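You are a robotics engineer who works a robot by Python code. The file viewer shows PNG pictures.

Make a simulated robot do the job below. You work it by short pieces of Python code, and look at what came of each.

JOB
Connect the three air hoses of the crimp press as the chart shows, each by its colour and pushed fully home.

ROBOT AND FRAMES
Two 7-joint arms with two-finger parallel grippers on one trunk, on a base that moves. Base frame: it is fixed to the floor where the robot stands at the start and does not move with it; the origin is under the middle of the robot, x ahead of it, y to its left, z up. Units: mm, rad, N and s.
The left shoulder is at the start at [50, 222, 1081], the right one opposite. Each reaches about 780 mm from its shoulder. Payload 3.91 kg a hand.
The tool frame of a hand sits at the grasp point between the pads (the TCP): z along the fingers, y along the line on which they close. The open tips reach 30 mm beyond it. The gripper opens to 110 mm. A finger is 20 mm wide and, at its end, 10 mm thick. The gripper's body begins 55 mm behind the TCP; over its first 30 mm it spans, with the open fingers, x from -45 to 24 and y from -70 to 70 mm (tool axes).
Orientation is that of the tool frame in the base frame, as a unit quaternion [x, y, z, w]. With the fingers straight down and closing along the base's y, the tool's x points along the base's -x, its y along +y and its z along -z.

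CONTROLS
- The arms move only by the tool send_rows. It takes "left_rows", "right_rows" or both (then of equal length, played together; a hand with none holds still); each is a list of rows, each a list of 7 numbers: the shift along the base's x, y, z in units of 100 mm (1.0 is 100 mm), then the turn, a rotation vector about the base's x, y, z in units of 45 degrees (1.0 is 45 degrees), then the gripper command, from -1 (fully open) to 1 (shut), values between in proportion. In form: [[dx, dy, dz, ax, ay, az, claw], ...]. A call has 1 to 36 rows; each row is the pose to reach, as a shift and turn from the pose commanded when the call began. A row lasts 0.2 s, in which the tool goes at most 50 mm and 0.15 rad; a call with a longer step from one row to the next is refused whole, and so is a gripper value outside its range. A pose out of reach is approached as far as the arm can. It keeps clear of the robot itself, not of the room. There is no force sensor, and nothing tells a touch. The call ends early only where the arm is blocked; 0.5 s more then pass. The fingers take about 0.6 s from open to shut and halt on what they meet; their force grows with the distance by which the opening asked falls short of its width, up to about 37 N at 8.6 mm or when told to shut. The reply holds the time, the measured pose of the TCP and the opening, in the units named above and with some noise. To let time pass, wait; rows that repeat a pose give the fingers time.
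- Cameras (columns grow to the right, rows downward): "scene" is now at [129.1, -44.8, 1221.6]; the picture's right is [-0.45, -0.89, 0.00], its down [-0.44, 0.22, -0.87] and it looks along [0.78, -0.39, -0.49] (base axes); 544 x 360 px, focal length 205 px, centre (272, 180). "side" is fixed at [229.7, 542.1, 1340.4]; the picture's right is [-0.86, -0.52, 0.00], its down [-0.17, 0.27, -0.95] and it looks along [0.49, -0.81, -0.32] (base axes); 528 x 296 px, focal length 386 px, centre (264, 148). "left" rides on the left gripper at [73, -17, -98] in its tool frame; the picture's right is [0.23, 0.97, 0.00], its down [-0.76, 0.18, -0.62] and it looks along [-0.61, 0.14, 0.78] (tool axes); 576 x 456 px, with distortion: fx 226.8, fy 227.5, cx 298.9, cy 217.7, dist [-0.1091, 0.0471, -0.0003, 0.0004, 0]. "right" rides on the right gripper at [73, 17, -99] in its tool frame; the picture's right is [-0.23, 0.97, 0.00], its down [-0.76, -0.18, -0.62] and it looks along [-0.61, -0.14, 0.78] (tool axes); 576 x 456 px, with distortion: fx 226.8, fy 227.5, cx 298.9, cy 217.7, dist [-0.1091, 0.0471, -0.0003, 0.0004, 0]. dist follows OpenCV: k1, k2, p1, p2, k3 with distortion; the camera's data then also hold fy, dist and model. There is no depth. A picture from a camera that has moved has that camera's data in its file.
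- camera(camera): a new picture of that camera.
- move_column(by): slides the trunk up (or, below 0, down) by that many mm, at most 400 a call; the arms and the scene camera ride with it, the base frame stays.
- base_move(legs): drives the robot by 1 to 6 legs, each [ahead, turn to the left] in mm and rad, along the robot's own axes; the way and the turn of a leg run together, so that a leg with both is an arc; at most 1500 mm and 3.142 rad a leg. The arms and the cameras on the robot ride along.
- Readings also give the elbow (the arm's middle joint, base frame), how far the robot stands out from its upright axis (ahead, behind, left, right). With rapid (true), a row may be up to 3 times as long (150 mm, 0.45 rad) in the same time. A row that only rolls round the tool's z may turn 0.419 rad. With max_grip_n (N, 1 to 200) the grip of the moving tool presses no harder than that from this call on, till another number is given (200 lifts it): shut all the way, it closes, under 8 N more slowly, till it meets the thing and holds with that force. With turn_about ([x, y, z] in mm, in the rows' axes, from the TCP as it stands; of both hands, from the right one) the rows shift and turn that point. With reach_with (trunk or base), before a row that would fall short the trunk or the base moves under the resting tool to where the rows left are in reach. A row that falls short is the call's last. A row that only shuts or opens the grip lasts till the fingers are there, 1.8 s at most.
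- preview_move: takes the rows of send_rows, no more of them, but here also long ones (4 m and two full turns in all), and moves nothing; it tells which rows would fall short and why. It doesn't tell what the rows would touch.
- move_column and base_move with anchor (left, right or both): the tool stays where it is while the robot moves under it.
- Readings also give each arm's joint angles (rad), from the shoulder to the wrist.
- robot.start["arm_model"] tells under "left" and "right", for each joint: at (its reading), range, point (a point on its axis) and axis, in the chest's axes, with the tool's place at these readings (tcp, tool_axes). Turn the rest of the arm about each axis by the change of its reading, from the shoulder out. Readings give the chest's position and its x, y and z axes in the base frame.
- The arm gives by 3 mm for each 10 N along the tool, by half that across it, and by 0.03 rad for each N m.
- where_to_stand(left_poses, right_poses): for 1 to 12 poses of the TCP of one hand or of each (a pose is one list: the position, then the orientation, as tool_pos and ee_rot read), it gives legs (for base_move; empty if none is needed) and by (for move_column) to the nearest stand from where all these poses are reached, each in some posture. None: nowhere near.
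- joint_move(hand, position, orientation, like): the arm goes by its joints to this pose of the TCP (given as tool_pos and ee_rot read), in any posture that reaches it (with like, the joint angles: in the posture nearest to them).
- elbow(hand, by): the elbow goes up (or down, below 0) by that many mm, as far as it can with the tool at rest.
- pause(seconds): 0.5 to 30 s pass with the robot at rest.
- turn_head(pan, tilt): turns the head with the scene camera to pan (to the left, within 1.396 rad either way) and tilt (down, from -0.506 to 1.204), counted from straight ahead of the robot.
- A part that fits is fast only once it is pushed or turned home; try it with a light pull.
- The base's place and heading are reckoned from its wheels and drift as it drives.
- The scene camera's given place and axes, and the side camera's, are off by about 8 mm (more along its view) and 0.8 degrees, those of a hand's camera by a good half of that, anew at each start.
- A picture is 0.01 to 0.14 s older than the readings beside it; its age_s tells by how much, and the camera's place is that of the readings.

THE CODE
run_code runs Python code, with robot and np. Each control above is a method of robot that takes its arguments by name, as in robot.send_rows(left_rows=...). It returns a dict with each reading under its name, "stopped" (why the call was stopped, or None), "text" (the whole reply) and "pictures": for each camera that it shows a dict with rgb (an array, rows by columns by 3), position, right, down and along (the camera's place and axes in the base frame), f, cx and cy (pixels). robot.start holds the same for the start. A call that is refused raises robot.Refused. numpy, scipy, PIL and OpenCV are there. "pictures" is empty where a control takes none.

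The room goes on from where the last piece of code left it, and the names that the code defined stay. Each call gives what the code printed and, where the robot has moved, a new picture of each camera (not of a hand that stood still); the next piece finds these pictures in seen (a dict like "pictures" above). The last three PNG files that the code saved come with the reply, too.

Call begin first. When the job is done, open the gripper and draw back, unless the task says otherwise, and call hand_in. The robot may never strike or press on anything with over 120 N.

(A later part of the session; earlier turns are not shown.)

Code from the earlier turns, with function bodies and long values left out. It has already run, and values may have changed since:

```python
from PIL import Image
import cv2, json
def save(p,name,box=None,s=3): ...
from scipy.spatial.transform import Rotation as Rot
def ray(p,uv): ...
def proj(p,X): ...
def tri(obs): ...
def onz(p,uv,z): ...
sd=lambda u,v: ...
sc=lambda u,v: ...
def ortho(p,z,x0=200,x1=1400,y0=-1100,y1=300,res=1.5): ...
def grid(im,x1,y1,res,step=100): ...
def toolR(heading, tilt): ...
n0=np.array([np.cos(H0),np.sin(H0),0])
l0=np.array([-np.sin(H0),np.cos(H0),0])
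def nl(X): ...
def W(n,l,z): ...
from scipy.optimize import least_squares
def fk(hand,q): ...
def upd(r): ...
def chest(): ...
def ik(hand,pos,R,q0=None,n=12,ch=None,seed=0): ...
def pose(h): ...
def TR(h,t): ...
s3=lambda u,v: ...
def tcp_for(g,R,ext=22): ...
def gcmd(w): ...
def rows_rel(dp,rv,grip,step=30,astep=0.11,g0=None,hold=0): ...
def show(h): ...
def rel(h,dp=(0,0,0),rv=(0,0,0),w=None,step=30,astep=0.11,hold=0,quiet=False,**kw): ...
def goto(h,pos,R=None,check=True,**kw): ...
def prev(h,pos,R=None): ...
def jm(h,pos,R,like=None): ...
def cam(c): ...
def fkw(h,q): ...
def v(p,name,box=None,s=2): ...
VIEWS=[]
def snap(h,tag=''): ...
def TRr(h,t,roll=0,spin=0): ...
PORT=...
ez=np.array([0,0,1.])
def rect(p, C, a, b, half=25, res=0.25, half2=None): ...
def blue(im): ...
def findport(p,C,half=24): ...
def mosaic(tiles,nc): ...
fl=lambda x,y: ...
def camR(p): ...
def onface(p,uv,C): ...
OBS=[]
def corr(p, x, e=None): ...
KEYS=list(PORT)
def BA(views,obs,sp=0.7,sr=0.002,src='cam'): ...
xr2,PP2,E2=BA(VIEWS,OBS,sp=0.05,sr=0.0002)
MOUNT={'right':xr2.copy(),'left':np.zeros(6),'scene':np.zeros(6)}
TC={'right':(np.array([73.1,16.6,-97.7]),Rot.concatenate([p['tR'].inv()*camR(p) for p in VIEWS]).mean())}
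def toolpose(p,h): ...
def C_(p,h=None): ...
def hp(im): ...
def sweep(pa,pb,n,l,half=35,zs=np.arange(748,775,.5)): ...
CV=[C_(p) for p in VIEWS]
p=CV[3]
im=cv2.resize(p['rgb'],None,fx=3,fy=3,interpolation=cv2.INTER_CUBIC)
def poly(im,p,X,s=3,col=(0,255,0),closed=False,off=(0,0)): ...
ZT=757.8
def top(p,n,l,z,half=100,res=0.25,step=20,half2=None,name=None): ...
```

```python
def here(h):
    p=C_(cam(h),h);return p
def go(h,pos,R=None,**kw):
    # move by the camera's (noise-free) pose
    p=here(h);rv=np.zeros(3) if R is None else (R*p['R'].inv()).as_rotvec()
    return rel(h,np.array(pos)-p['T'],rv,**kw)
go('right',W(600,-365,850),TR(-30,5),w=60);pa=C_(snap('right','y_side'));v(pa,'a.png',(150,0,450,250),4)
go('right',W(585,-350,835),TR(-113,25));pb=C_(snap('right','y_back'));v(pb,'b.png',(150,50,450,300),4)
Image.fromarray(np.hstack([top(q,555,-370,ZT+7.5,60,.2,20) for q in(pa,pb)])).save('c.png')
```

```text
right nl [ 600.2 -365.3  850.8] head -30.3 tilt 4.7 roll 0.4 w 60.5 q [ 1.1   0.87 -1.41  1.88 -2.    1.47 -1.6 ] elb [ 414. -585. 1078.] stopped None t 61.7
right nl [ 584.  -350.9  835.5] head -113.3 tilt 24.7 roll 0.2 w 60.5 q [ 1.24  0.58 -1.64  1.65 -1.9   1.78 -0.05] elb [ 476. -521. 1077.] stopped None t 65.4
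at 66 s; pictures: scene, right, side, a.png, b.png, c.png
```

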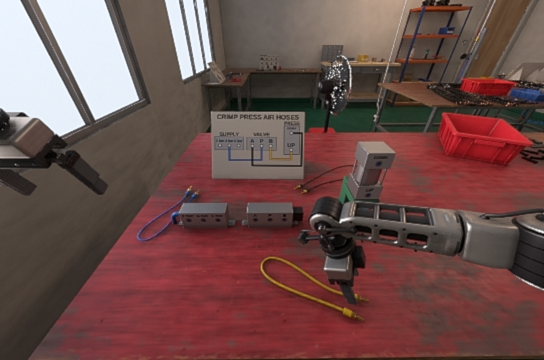

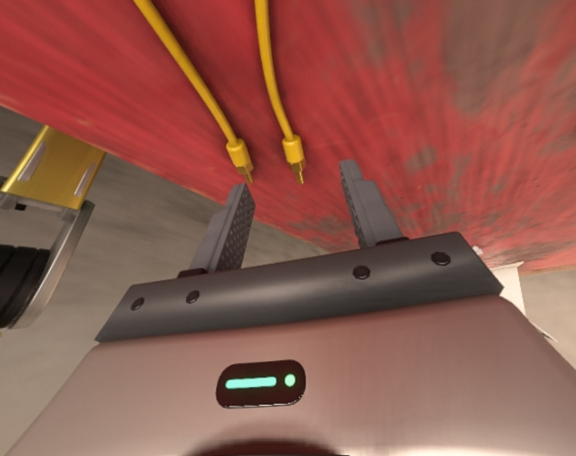

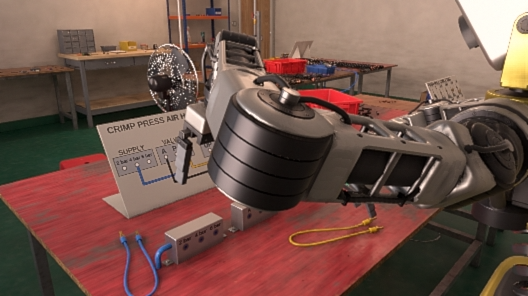

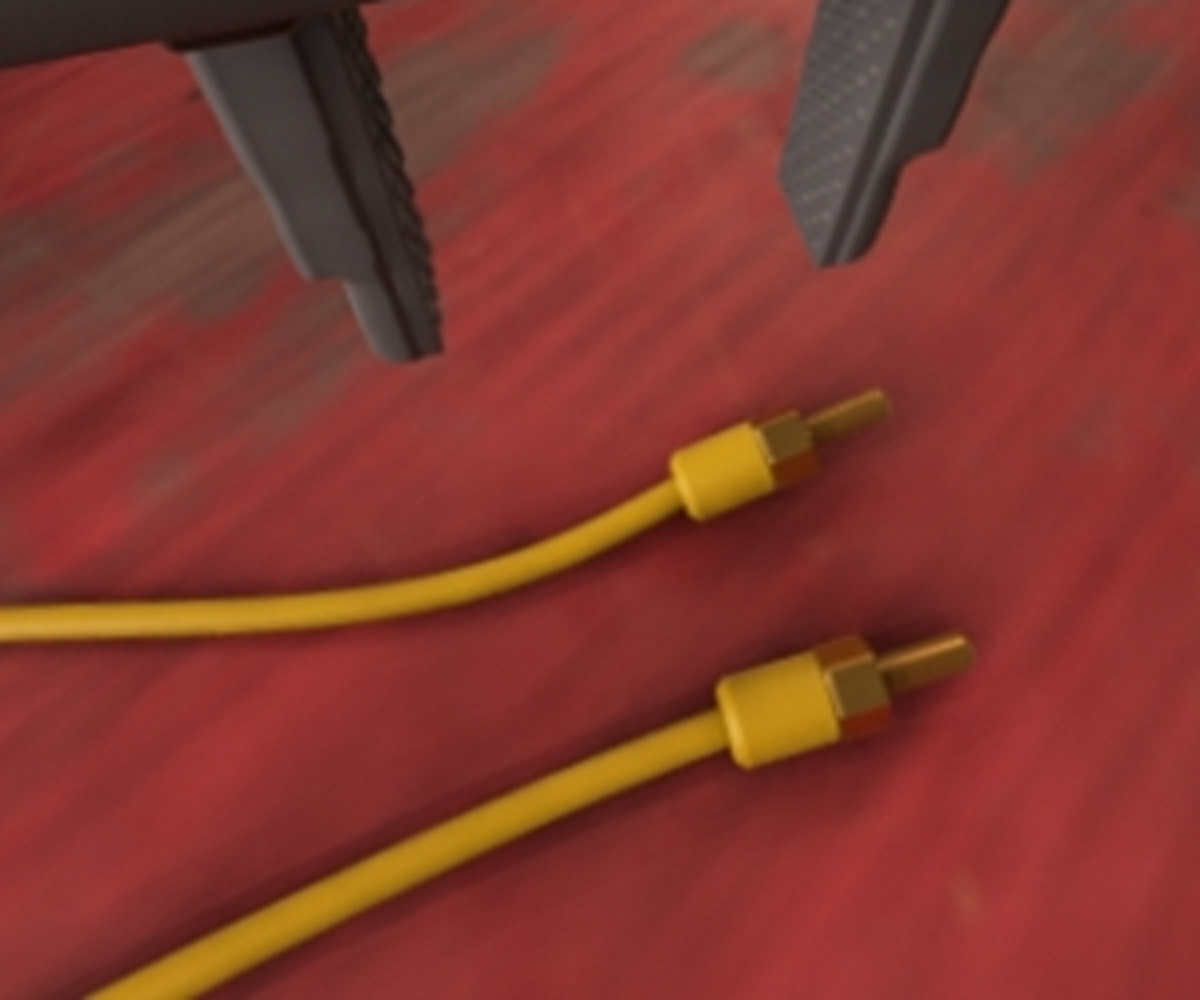

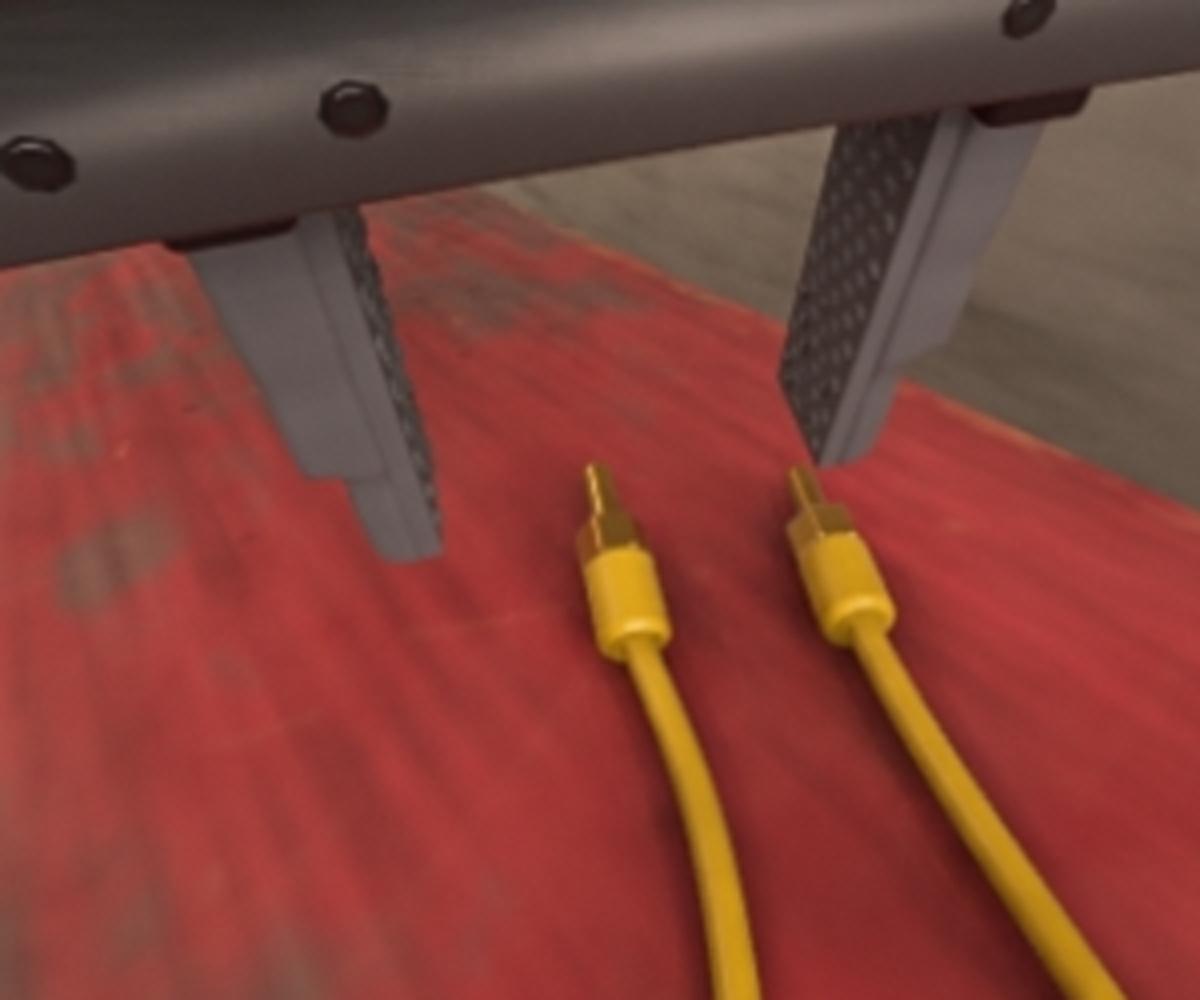

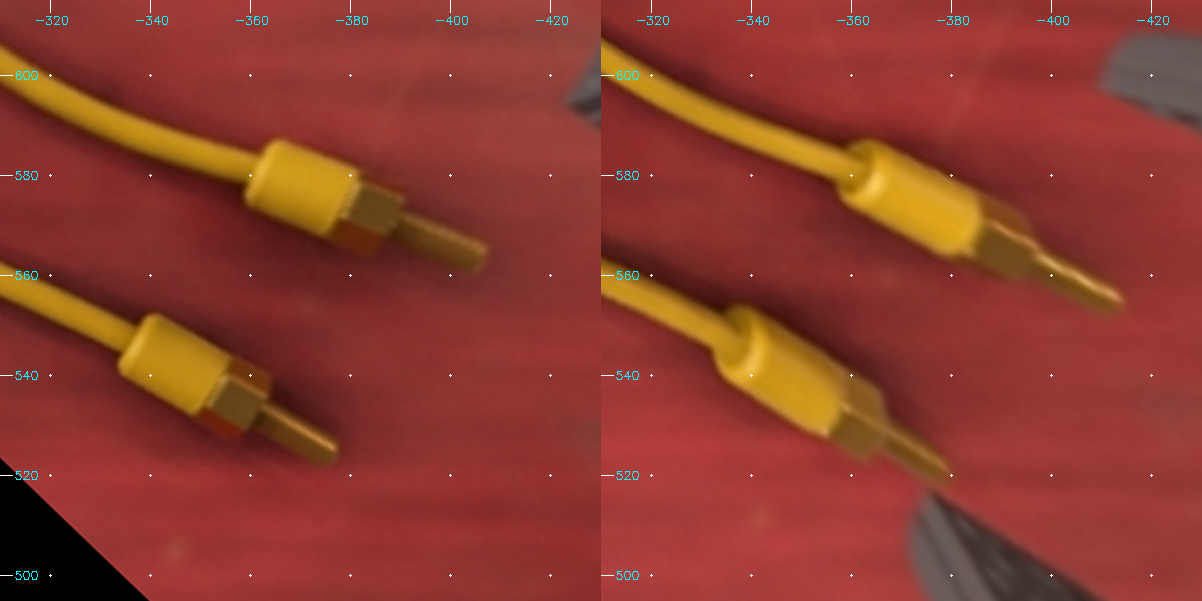

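```python
def unv(x,y,box,s): return np.array([box[2]-(x+.5)/s-.5,box[3]-(y+.5)/s-.5])
A_=lambda x,y:unv(x,y,(150,0,450,250),4);B_=lambda x,y:unv(x,y,(150,50,450,300),4)
for nm,a,b in [('y1 tip',(886,402),(595,467)),('y1 rear',(682,490),(639,642)),('y2 tip',(970,648),(798,470)),('y2 rear',(730,728),(866,628))]:
    X,e=tri([(pa,A_(*a)),(pb,B_(*b))]);print(nm,nl(X),e)
def plugwire(tip,d):
    d=d/np.linalg.norm(d);a=np.cross(d,ez);a/=np.linalg.norm(a);b=np.cross(a,d);th=np.linspace(0,2*np.pi,25)
    return [tip-d*s+r_*(np.cos(th)[:,None]*a+np.sin(th)[:,None]*b) for s,r_ in PLUG]
PLUG=[(0,2.9),(18,2.9),(18,7.5),(28,7.5),(46,7.5)]
def overlay(p,plugs,box,s,extra=()):
    im=cv2.resize(p['rgb'][box[1]:box[3],box[0]:box[2]],None,fx=s,fy=s,interpolation=cv2.INTER_CUBIC)
    for tip,d in plugs:
        for c in plugwire(tip,d): poly(im,p,c,s,(0,255,255),off=box[:2])
    for c in extra: poly(im,p,c,s,(0,255,0),off=box[:2])
    return im[::-1,::-1]
def around(p,X,h=45): 
    u,w=proj(p,X).round().astype(int);u=min(max(u,h),p['rgb'].shape[1]-h);w=min(max(w,h),p['rgb'].shape[0]-h);return (u-h,w-h,u+h,w+h)
t1=tri([(pa,A_(886,402)),(pb,B_(595,467))])[0];r1=tri([(pa,A_(682,490)),(pb,B_(639,642))])[0]
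print(np.linalg.norm(t1-r1))
Image.fromarray(np.hstack([overlay(q,[(t1,t1-r1)],around(q,(t1+r1)/2,40),8) for q in(pa,pb)])).save('a.png')
```

```text
y1 tip [ 561.372 -400.668  774.856] [0.024 0.024]
y1 rear [ 580.488 -361.207  765.295] [0.262 0.262]
y2 tip [ 523.808 -375.188  768.478] [0.166 0.166]
y2 rear [ 546.009 -336.484  764.076] [0.346 0.346]
44.877289312980764
at 66 s; pictures: a.png
```

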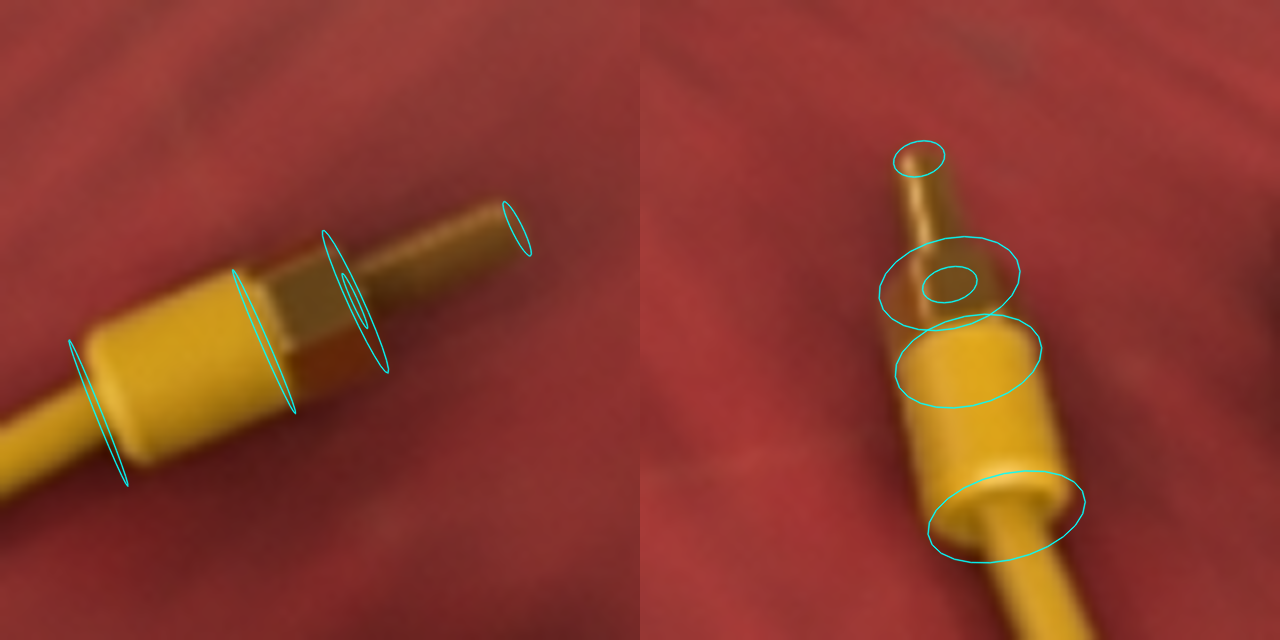

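```python
PLUG=[(0,2.9),(18,2.9),(18,7.),(27.5,7.),(44.5,7.)]
def headpitch(d):
    d=nl(d/np.linalg.norm(d));return np.degrees(np.arctan2(d[1],d[0])),np.degrees(np.arcsin(d[2]))
def grasp_pose(tip,d,tilt,s=36,clear=1.5):
    d=d/np.linalg.norm(d);hd,pt=headpitch(d);R=TR(hd,tilt);g=tip-d*s;th=np.radians(tilt)
    ext=30-(g[2]-ZT-clear-10*np.sin(th))/np.cos(th);ext=max(ext,20)
    print('heading %.1f pitch %.1f ext %.1f'%(hd,pt,ext));return g-ext*R.as_matrix()[:,2],R
def fingers(p,w=None):
    w=p['w'] if w is None else w
    return [p['T']+p['R'].apply([[10,y,-20],[10,y,30],[-10,y,30],[-10,y,-20]]) for y in(-w/2,w/2)]
d1=(t1-r1)/np.linalg.norm(t1-r1)
G,RG=grasp_pose(t1,d1,24)
go('right',G+20*ez,RG,w=36,step=20);go('right',G+20*ez,RG)
p=C_(snap('right','pre'));print(nl(p['T']-G),np.degrees((p['R']*RG.inv()).as_rotvec()))
Image.fromarray(overlay(p,[(t1,d1)],around(p,t1-30*d1,70),7,fingers(p))).save('a.png')
```

```text
heading -115.8 pitch 12.3 ext 25.8
right nl [ 580.  -358.4  811.5] head -115.8 tilt 24.5 roll -0.3 w 36.5 q [ 1.19  0.59 -1.65  1.62 -1.92  1.73 -0.04] elb [ 471. -523. 1066.] stopped None t 66.7
right nl [ 581.7 -358.9  810.7] head -115.7 tilt 23.8 roll -0.1 w 36.5 q [ 1.19  0.6  -1.65  1.62 -1.92  1.72 -0.04] elb [ 471. -524. 1069.] stopped None t 67.2
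[ 1.472 -0.479 19.588] [ 0.244 -0.077  0.106]
at 68 s; pictures: scene, right, side, a.png
```

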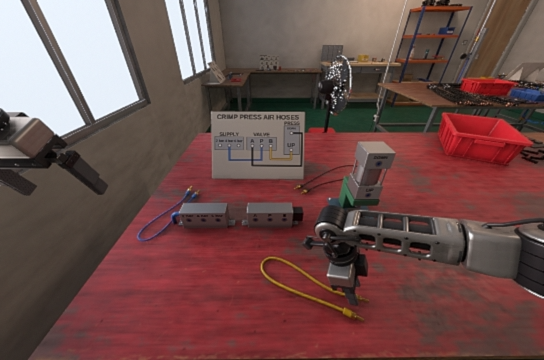

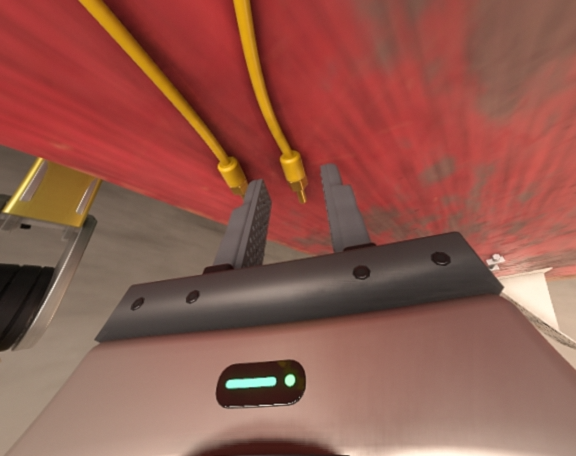

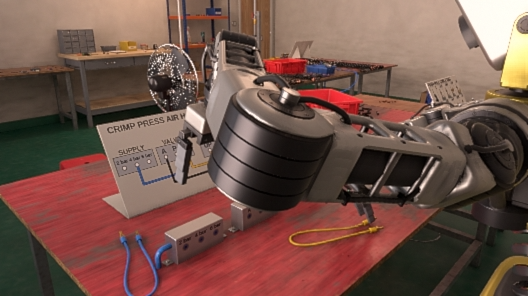

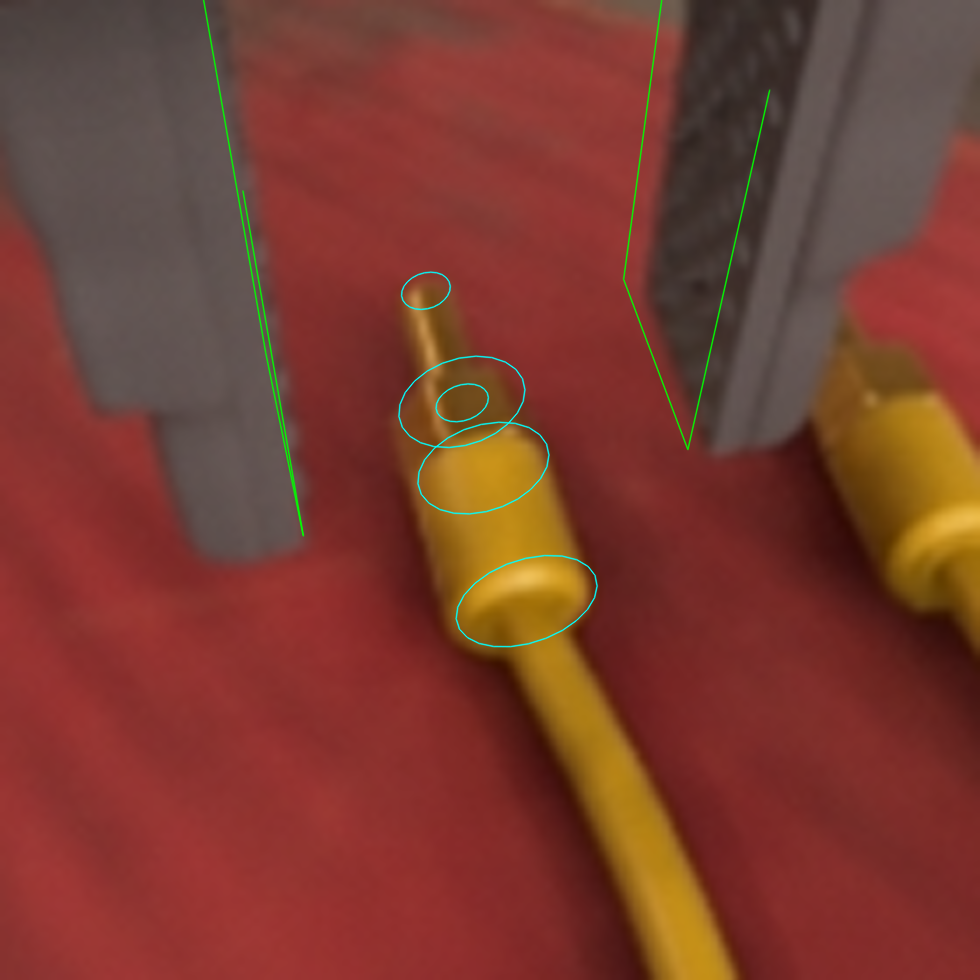

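```python
TC['right']=(np.array([73.1,17.7,-98.2]),TC['right'][1])
go('right',G,RG,step=8)
p=C_(snap('right','down'));print(nl(p['T']-G),np.degrees((p['R']*RG.inv()).as_rotvec()))
im1=overlay(p,[(t1,d1)],around(p,t1-30*d1,50),7,fingers(p))
rel('right',w=18,hold=1)
rel('right',w=0,hold=2,max_grip_n=200)
p=C_(snap('right','closed'));print(nl(p['T']-G))
Image.fromarray(np.hstack([im1,overlay(p,[(t1,d1)],around(p,t1-30*d1,50),7,fingers(p))])).save('a.png')
```

```text
right nl [ 582.1 -358.4  791.9] head -115.7 tilt 23.8 roll -0.1 w 36.5 q [ 1.16  0.58 -1.66  1.58 -1.95  1.68 -0.05] elb [ 465. -519. 1060.] stopped None t 68.8
[-0.49  -0.849  0.112] [ 0.219 -0.042  0.129]
right nl [ 582.5 -358.5  791.9] head -116.3 tilt 23.8 roll 0.0 w 18.4 q [ 1.16  0.58 -1.66  1.58 -1.95  1.68 -0.04] elb [ 465. -519. 1060.] stopped None t 70.0
right nl [ 582.5 -358.4  791.9] head -116.3 tilt 23.8 roll 0.0 w 13.5 q [ 1.16  0.58 -1.66  1.58 -1.95  1.68 -0.04] elb [ 465. -519. 1060.] stopped None t 71.0
[-0.357 -0.636 -0.703]
at 72 s; pictures: scene, right, side, a.png
```

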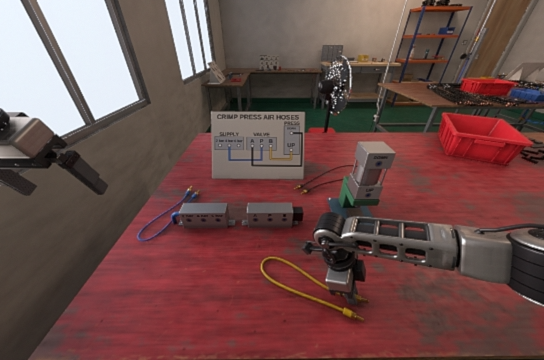

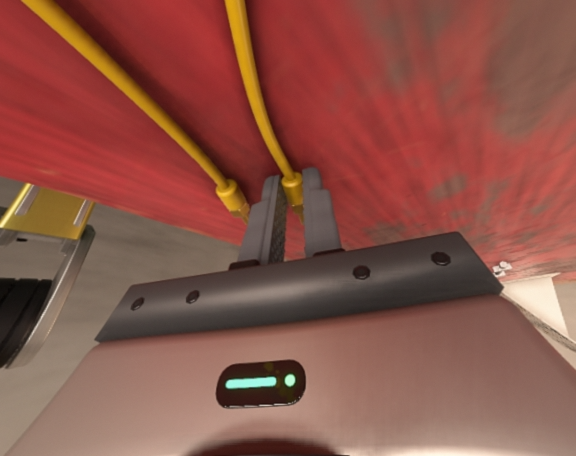

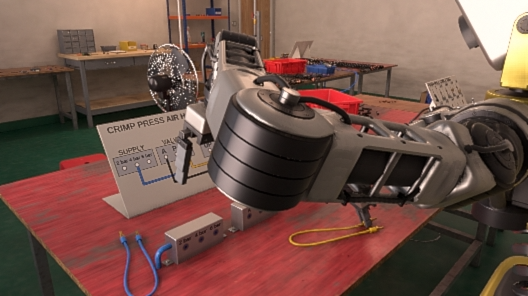

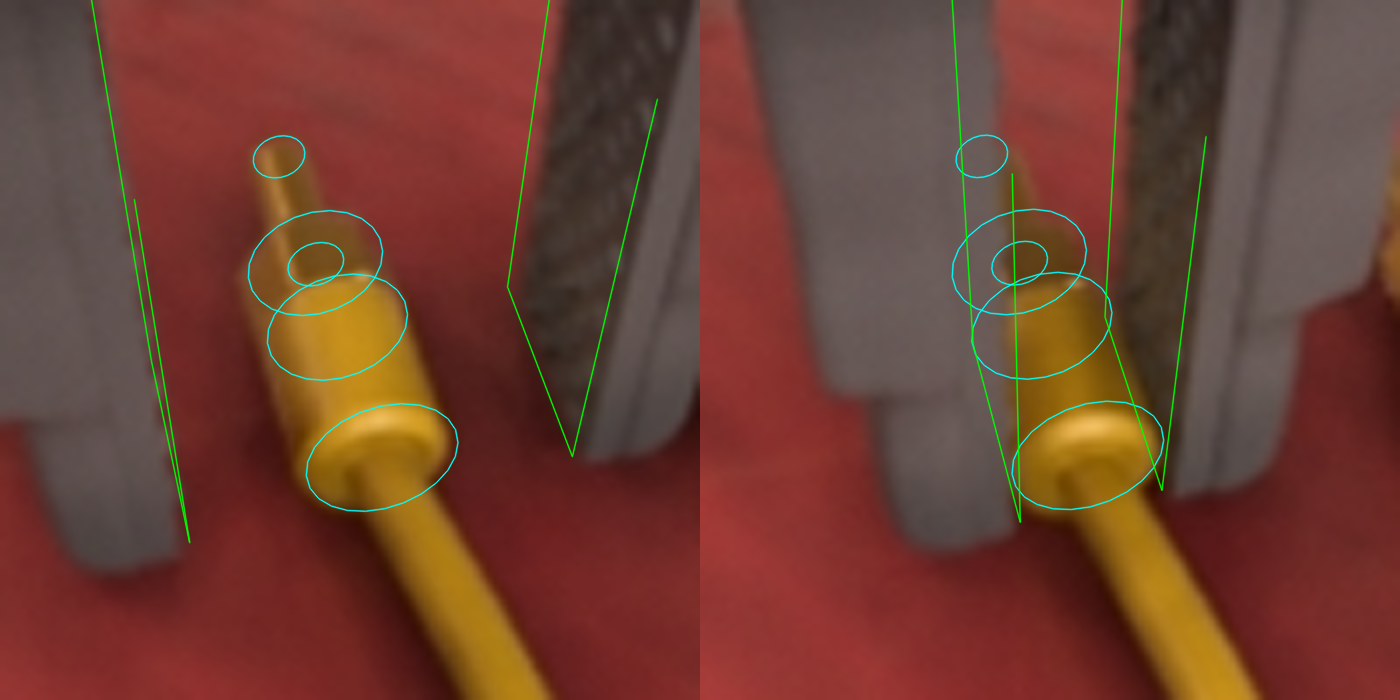

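```python
HELD={}
def sethold(h,p,tip,d):
    tt=p['R'].inv().apply(tip-p['T']);dd=p['R'].inv().apply(d);print('in tool',tt,dd)
    tt[1]=0;dd[1]=0;dd/=np.linalg.norm(dd);HELD[h]=(tt,dd);print('rel tilt',np.degrees(np.arctan2(dd[2],-dd[0])))
sethold('right',p,t1,d1)
INH=-0.7
NIN=Rot.from_rotvec([0,0,np.radians(INH)]).apply(n0);LIN=np.cross(ez,NIN)
def plugpose(h,tip,hd=INH,pitch=0,roll=0):
    tt,dd=HELD[h];th=np.degrees(np.arctan2(dd[2],-dd[0]));R=TR(hd,th+pitch)
    yaw=np.arcsin(dd[1]);R=Rot.from_rotvec([0,0,-yaw])*R
    if roll: R=Rot.from_rotvec(R.apply(dd)*np.radians(roll))*R
    return tip-R.apply(tt),R
def plugnow(p):
    tt,dd=HELD[p['h']];return p['T']+p['R'].apply(tt),p['R'].apply(dd)
rel('right',[0,0,60],step=15)
go('right',*plugpose('right',W(660,-320,835),-60),step=15,astep=.08)
s1=cam('scene')
go('right',*plugpose('right',PORT['B']-50*NIN+15*ez),step=15,astep=.08)
p=C_(snap('right','preB'))
Image.fromarray(overlay(p,[plugnow(p)],around(p,plugnow(p)[0],70),7,fingers(p))).save('a.png')
save(s1,'b.png',(180,150,420,360),4)
```

```text
in tool [-35.017   0.322  32.023] [-0.98   0.005  0.198]
rel tilt 11.439707558048742
right nl [ 580.6 -359.4  851.1] head -116.3 tilt 23.8 roll 0.0 w 13.5 q [ 1.25  0.63 -1.61  1.7  -1.87  1.8  -0.02] elb [ 471. -533. 1084.] stopped None t 72.7
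right nl [ 641.  -284.   861.1] head -59.9 tilt 11.5 roll 0.5 w 13.5 q [ 1.33  0.52 -1.64  1.66 -1.97  1.52 -0.92] elb [ 488. -502. 1100.] stopped None t 76.4
right nl [ 720.4 -211.3  837.1] head -0.7 tilt 11.4 roll -0.4 w 13.5 q [ 1.34  0.27 -1.69  1.23 -1.9   1.24 -2.09] elb [ 514. -436. 1095.] stopped None t 79.5
at 80 s; pictures: scene, right, side, a.png, b.png
```

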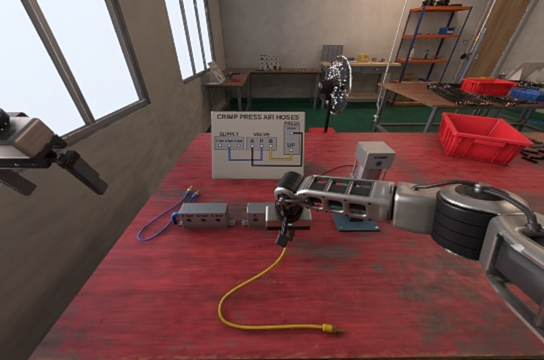

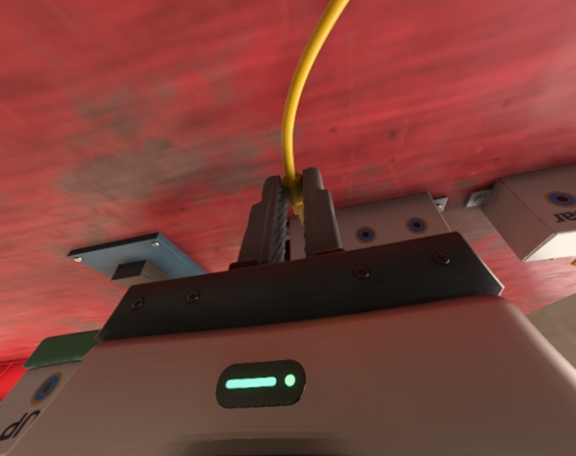

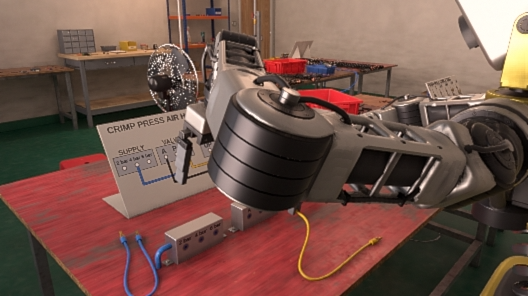

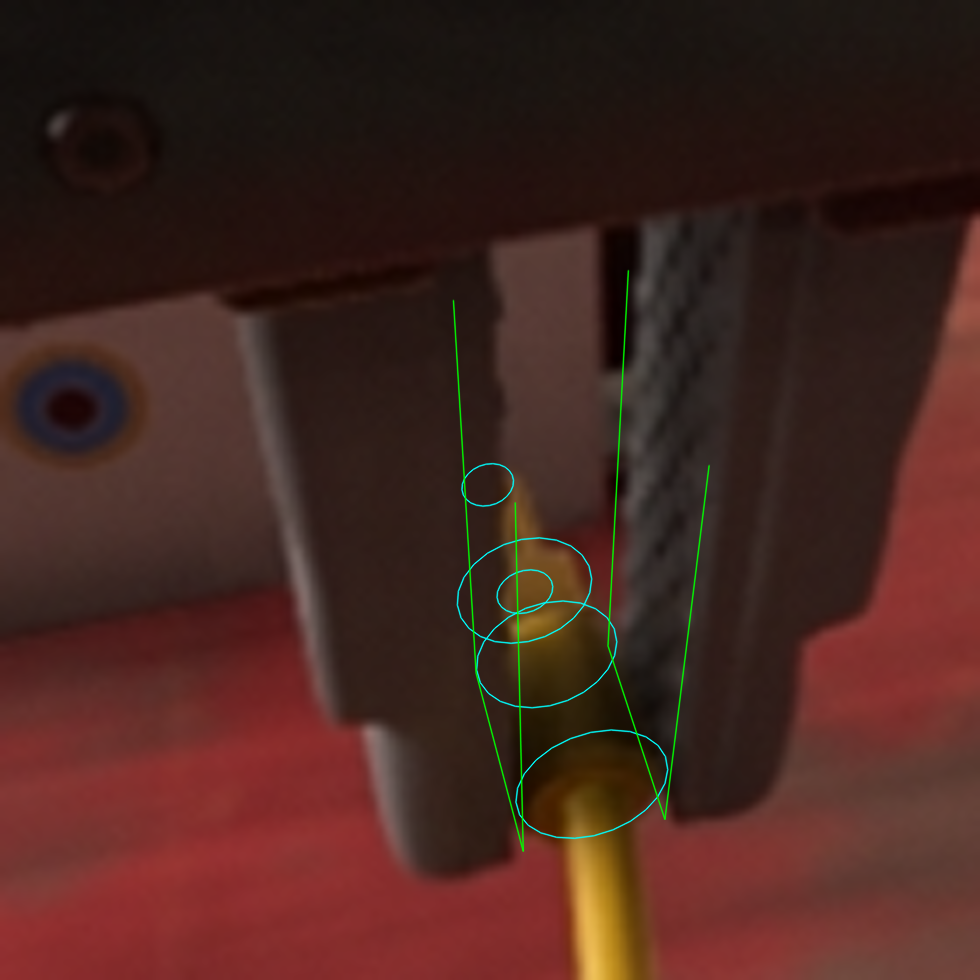

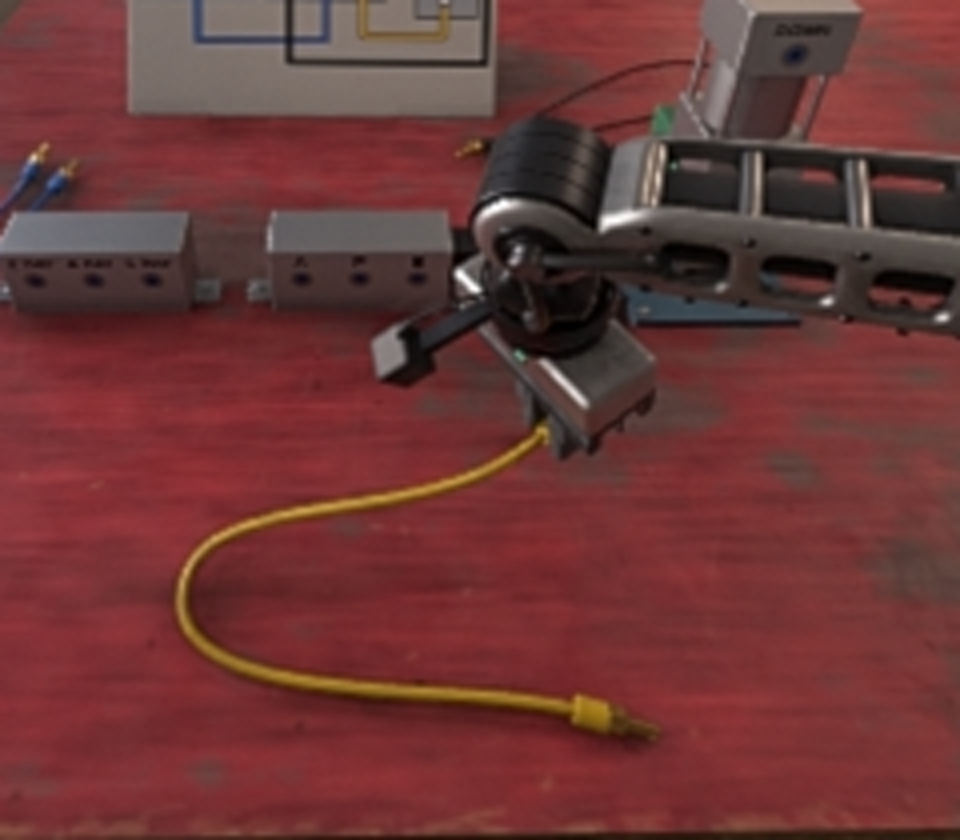

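```python
NL0=len(VIEWS)
plan=[(W(680,100,930),TRr(0,25)),(W(720,70,870),TRr(0,25)),(W(720,90,870),TRr(-35,25)),(W(700,60,880),TRr(25,30)),(W(690,80,900),TRr(-10,40,-22)),(W(700,60,900),TRr(-10,30,22)),(W(735,50,880),TRr(-20,5)),(W(700,-10,870),TRr(-55,25))]
upd(robot.pause(seconds=.5));show('left')
for i,(pp,RR) in enumerate(plan):
    r=goto('left',pp,RR)
    if r['stopped']: break
    snap('left','cal%d'%i)
LV=VIEWS[NL0:]
ims=[]
for p in LV:
    im=p['rgb'].copy()
    for k,X in PORT.items():
        if (X-p['position'])@p['along']>20:
            u=proj(p,X)
            if np.abs(u).max()<2000: cv2.circle(im,tuple(int(a) for a in u),2,(0,255,0),-1)
    ims.append(im[:300][::-1,::-1])
Image.fromarray(mosaic(ims,3)).save('a.png')
```

```text
left nl [ 599.5  178.7 1110.4] head -0.2 tilt 19.7 roll 0.1 w 110.0 q [ 2.44  1.26 -2.11  2.02  1.69 -1.47  0.71] elb [ 312.  352. 1237.] stopped None t 80.5
left nl [680.9 100.3 929.7] head 0.1 tilt 25.1 roll -0.0 w 110.0 q [ 1.82  0.93 -2.12  1.89  1.19 -0.96  1.12] elb [ 420.  298. 1206.] stopped None t 82.7
left nl [720.7  69.8 870.2] head 0.1 tilt 25.1 roll -0.0 w 110.0 q [ 1.64  0.73 -2.1   1.65  1.14 -0.86  1.16] elb [ 469.  255. 1176.] stopped None t 84.2
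left nl [719.3  90.6 870.2] head -35.1 tilt 25.1 roll -0.3 w 110.0 q [ 1.64  0.85 -2.09  1.56  1.58 -0.66  0.1 ] elb [ 438.  281. 1172.] stopped None t 86.6
left nl [701.   58.1 879.2] head 25.1 tilt 29.8 roll 0.1 w 110.0 q [ 1.62  0.66 -2.05  1.76  0.96 -1.17  1.78] elb [ 476.  240. 1169.] stopped None t 89.6
left nl [688.8  81.  900. ] head -10.2 tilt 42.1 roll -22.0 w 110.0 q [ 1.67  1.08 -2.16  1.87  1.   -0.34  1.15] elb [ 389.  327. 1174.] stopped None t 92.0
left nl [699.9  61.3 900.2] head -10.3 tilt 31.8 roll 22.3 w 110.0 q [ 1.7   0.66 -2.13  1.85  0.83 -1.19  1.19] elb [ 476.  242. 1188.] stopped None t 94.5
left nl [734.5  50.8 880.5] head -19.7 tilt 5.2 roll -0.3 w 110.0 q [ 1.58  0.56 -1.94  1.26  1.67 -1.14  0.35] elb [ 495.  213. 1164.] stopped None t 96.7
left nl [700.8 -11.1 869.3] head -55.1 tilt 25.1 roll 0.1 w 110.0 q [ 1.5   0.71 -1.89  1.58  1.55 -0.77 -0.1 ] elb [ 473.  250. 1145.] stopped None t 99.0
at 99 s; pictures: scene, left, side, a.png
```

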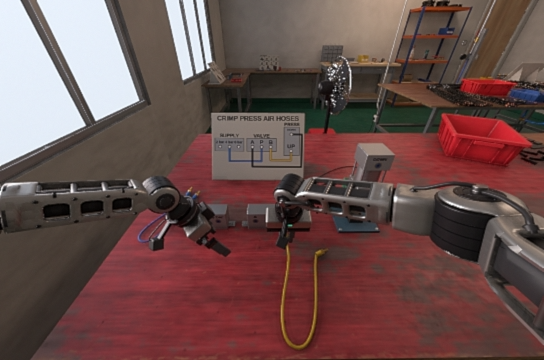

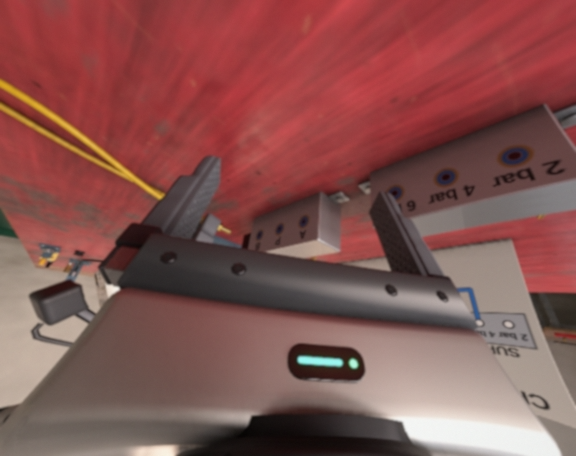

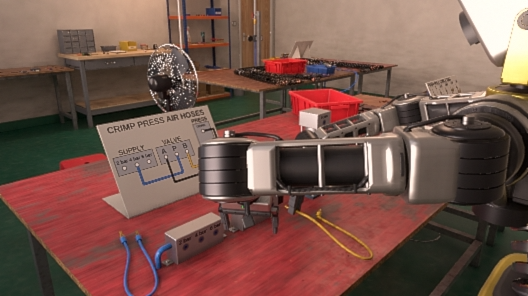

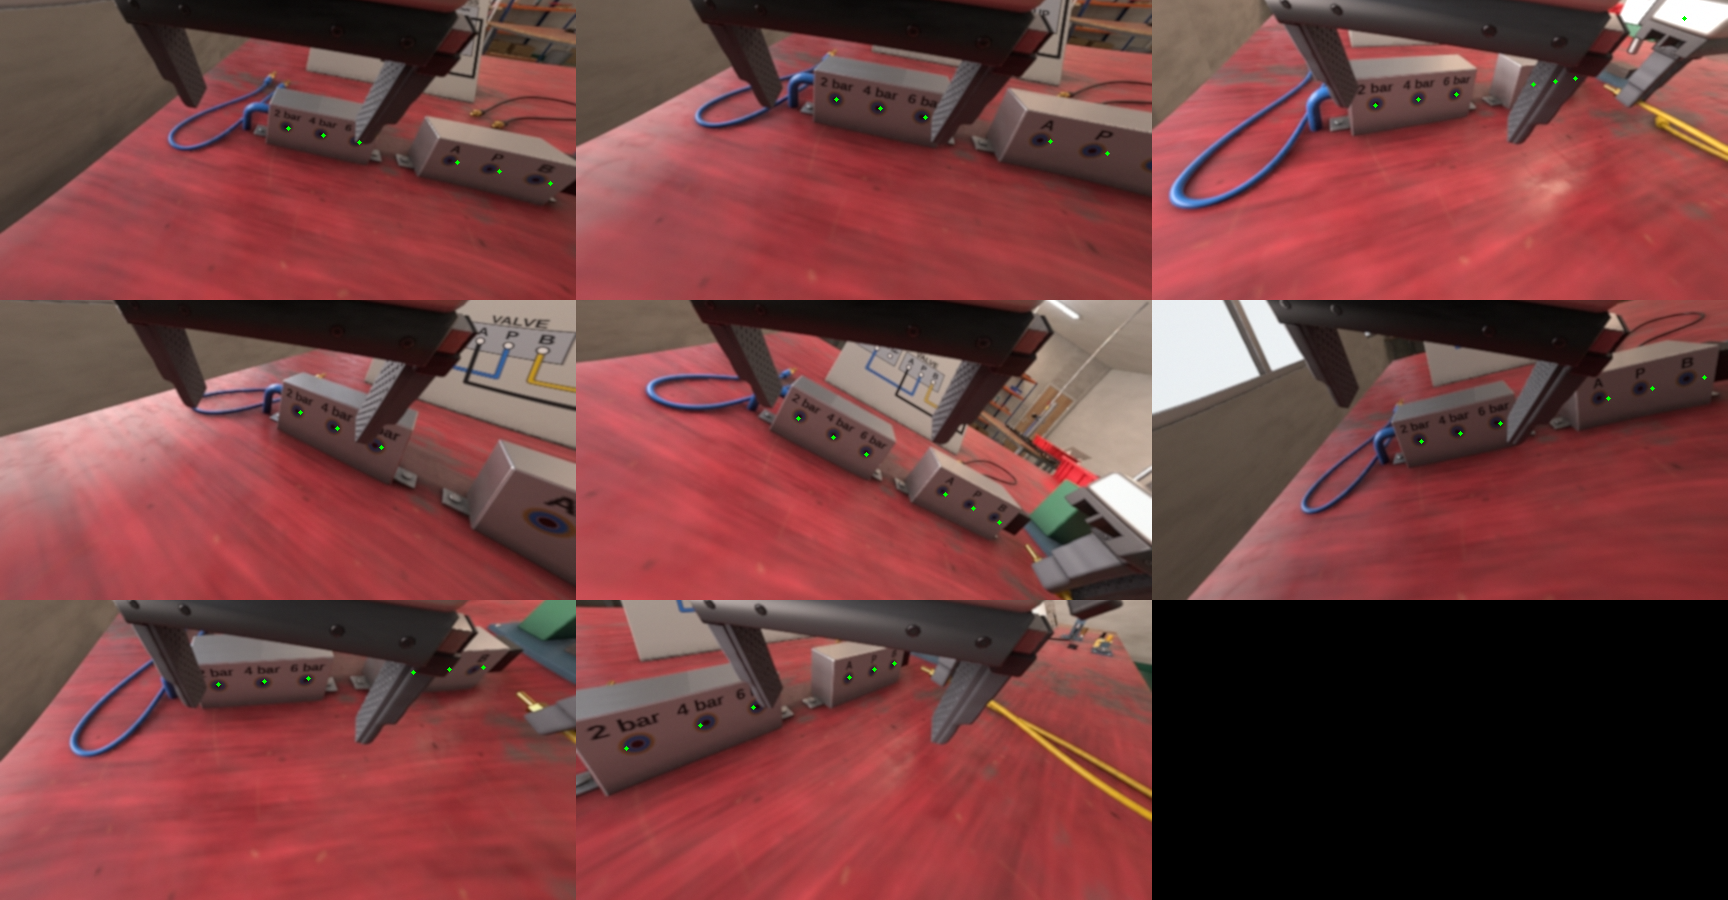

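```python
def detect(p,keys=None,half=20,thr=0.78,maxd=330):
    out=[];tl=[]
    for k in keys or PORT:
        C=PORT[k];d=C-p['position']
        if d@p['along']<20 or np.linalg.norm(d)>maxd: continue
        uv=proj(p,C)
        if not(5<uv[0]<570 and 10<uv[1]<330): continue
        uv,s,im,c,X=findport(p,C,half)
        if s>thr:
            out.append((k,uv,s,X));im=im.copy();cv2.circle(im,(int(c[0]*16),int(c[1]*16)),28*16,(0,255,0),1,cv2.LINE_AA,4);cv2.putText(im,f'{k} {s:.2f}',(2,14),0,.5,(255,255,0),1);tl.append(im)
    return out,tl
def BA2(views,obs):
    def f(z):
        xs={'right':z[:6],'left':z[6:12]};Pp=z[12:].reshape(-1,3);cs={i:corr(views[i],xs[views[i]['h']]) for i in set(o[0] for o in obs)}
        res=[(proj(cs[i],Pp[KEYS.index(k)])-uv)/0.25 for i,k,uv,s in obs]
        pn=np.array([nl(X) for X in Pp]);I=KEYS.index
        con=[(pn[I('DOWN'),:2]-pn[I('UP'),:2])/0.2]
        return np.concatenate(res+con+[z[:3]/5,z[3:6]/.009,z[6:9]/5,z[9:12]/.009])
    o=least_squares(f,np.r_[MOUNT['right'],MOUNT['left'],np.concatenate([PORT[k] for k in KEYS])],x_scale='jac',loss='soft_l1',f_scale=2)
    e=o.fun[:2*len(obs)].reshape(-1,2)*.25;hs=np.array([views[o_[0]]['h'] for o_ in obs])
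    for h,x in(('right',o.x[:6]),('left',o.x[6:12])): print(h,x[:3],np.degrees(x[3:]),'rms',np.sqrt((e[hs==h]**2).mean()),(hs==h).sum());MOUNT[h]=x.copy()
    for k,X in zip(KEYS,o.x[12:].reshape(-1,3)): PORT[k]=X.copy();print(k,nl(X))
    return e
for it in range(2):
    OL=[];tiles=[]
    for i in range(NL0,len(VIEWS)):
        o,tl=detect(C_(VIEWS[i]));OL+=[(i,k,uv,s) for k,uv,s,X in o];tiles+=tl
    e=BA2(VIEWS,OBS+OL)
print(np.abs(e[len(OBS):]).max(1))
Image.fromarray(mosaic(tiles,9)).save('a.png')
TC['left']=(np.mean([p['tR'].inv().apply(p['position']-p['tp']) for p in LV],0),Rot.concatenate([p['tR'].inv()*camR(p) for p in LV]).mean());print(TC['left'][0])
```

```text
right [ 3.247  0.004 -4.564] [-0.166 -0.108  0.632] rms 0.4012074645155903 43
left [ -2.084   1.186 -10.816] [-0.115  0.251 -0.15 ] rms 0.38463169540544845 26
2 [815.324 100.607 799.27 ]
4 [815.256  52.615 799.008]
6 [814.707   4.961 799.291]
A [ 813.82  -118.906  798.655]
P [ 813.014 -167.226  798.904]
B [ 812.642 -215.153  798.757]
UP [ 809.953 -467.803  900.806]
DOWN [ 809.967 -467.623 1010.736]
right [ 3.41  -0.086 -4.674] [-0.185 -0.114  0.628] rms 0.4077765936498396 43
left [ -0.344   0.795 -11.347] [-0.206 -0.034 -0.177] rms 0.41284172748300596 27
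2 [815.575 101.033 799.13 ]
4 [815.452  52.975 798.861]
6 [814.769   5.134 799.205]
A [ 813.921 -118.639  798.662]
P [ 812.958 -167.102  798.964]
B [ 812.657 -215.032  798.769]
UP [ 809.989 -467.685  900.807]
DOWN [ 810.003 -467.5   1010.75 ]
[0.21  0.141 0.52  0.448 0.575 0.87  0.271 0.403 0.447 0.289 0.318 0.417 0.387 0.742 0.585 0.731 0.604 0.28  0.175 0.031 0.444 0.814 0.856 0.813 0.423 0.257
 0.308]
[ 73.588 -17.537 -97.278]
at 99 s; pictures: a.png
```

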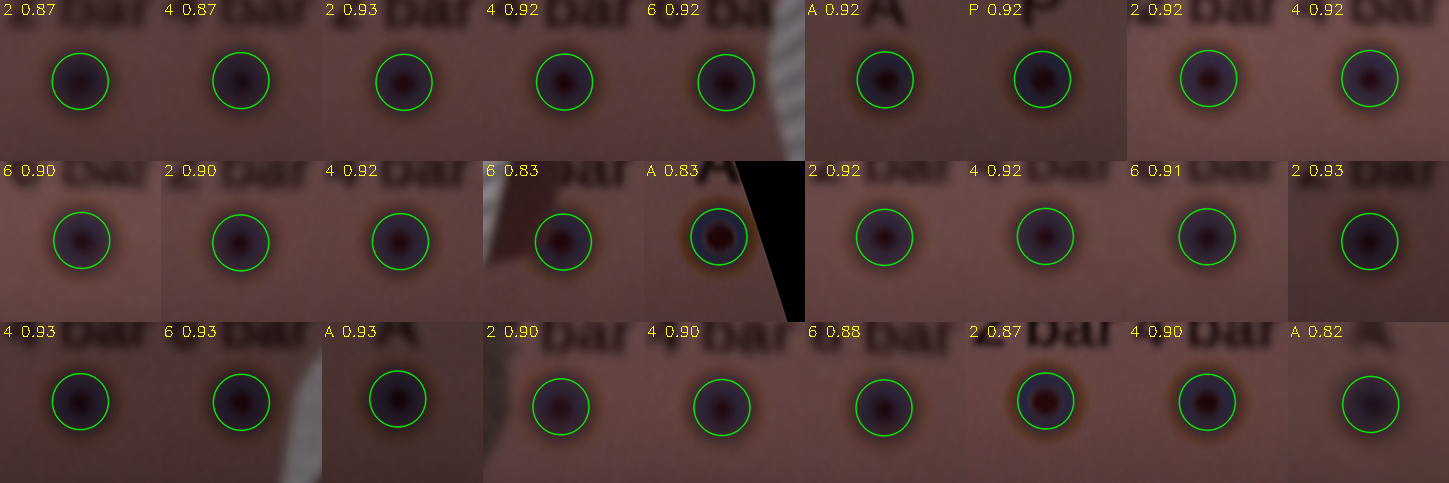

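```python
ZT=758.7
def byTag(t): return C_([p for p in VIEWS if p['tag']==t][-1])
pa,pb=byTag('y_side'),byTag('y_back')
t1=tri([(pa,A_(886,402)),(pb,B_(595,467))])[0];r1=tri([(pa,A_(682,490)),(pb,B_(639,642))])[0];d1=(t1-r1)/np.linalg.norm(t1-r1);print(nl(t1),nl(r1))
sethold('right',byTag('closed'),t1,d1)
def err(p,k):
    t,d=plugnow(p);e=t-PORT[k];hd,pt=headpitch(d);print('tip-port: along %.2f left %.2f up %.2f | head %.2f pitch %.2f'%(e@NIN,e@LIN,e[2],hd,pt));return np.array([e@NIN,e@LIN,e[2]])
go('right',*plugpose('right',PORT['B']-25*NIN),step=10);err(here('right'),'B')
go('right',*plugpose('right',PORT['B']-8*NIN),step=6);err(here('right'),'B')
for i in range(3):
    upd(robot.pause(seconds=.5));err(here('right'),'B')
go('left',W(735,-70,835),TR(-65,35),step=15)
pl=C_(snap('left','obsB'));p=C_(snap('right','atB'));err(p,'B')
def ring(k,r_=7):
    th=np.linspace(0,2*np.pi,33);return PORT[k]+r_*(np.cos(th)[:,None]*LIN+np.sin(th)[:,None]*ez)
def two(p,pl,k,name='a.png',h=30,s=10):
    a=overlay(p,[plugnow(p)],around(p,PORT[k],60),5,[ring(kk) for kk in PORT if kk==k or np.linalg.norm(PORT[kk]-PORT[k])<60])
    b=overlay(pl,[plugnow(p)],around(pl,PORT[k]-10*NIN,h),s,[ring(k)]);c=overlay(pl,[],around(pl,PORT[k]-10*NIN,h),s)
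    Image.fromarray(np.hstack([a,b,c])).save(name)
two(p,pl,'B')
```

```text
[ 562.389 -400.128  775.846] [ 581.433 -360.766  766.449]
in tool [-34.562   0.996  30.739] [-0.98   0.006  0.201]
rel tilt 11.611579383430952
right nl [ 746.8 -212.4  822.1] head -1.0 tilt 11.7 roll 0.1 w 13.5 q [ 1.31  0.19 -1.69  1.03 -1.88  1.17 -2.2 ] elb [ 516. -413. 1087.] stopped None t 100.5
tip-port: along -25.41 left -0.06 up -1.00 | head -0.83 pitch 0.18
right nl [ 764.6 -213.6  823.4] head -0.4 tilt 11.3 roll 0.2 w 13.5 q [ 1.3   0.14 -1.67  0.89 -1.85  1.16 -2.3 ] elb [ 518. -395. 1090.] stopped None t 101.9
tip-port: along -9.38 left 0.24 up 0.43 | head -0.52 pitch -0.23
tip-port: along -9.37 left -0.03 up 0.50 | head -0.55 pitch -0.25
tip-port: along -9.37 left -0.04 up 0.50 | head -0.55 pitch -0.25
tip-port: along -9.37 left -0.04 up 0.50 | head -0.55 pitch -0.25
left nl [734.9 -69.1 834.6] head -64.9 tilt 34.9 roll -0.2 w 110.0 q [ 1.3   0.54 -1.75  1.28  1.75 -0.65 -0.55] elb [ 487.  208. 1098.] stopped None t 105.3
tip-port: along -9.36 left -0.05 up 0.51 | head -0.55 pitch -0.24
at 106 s; pictures: scene, right, left, side, a.png
```

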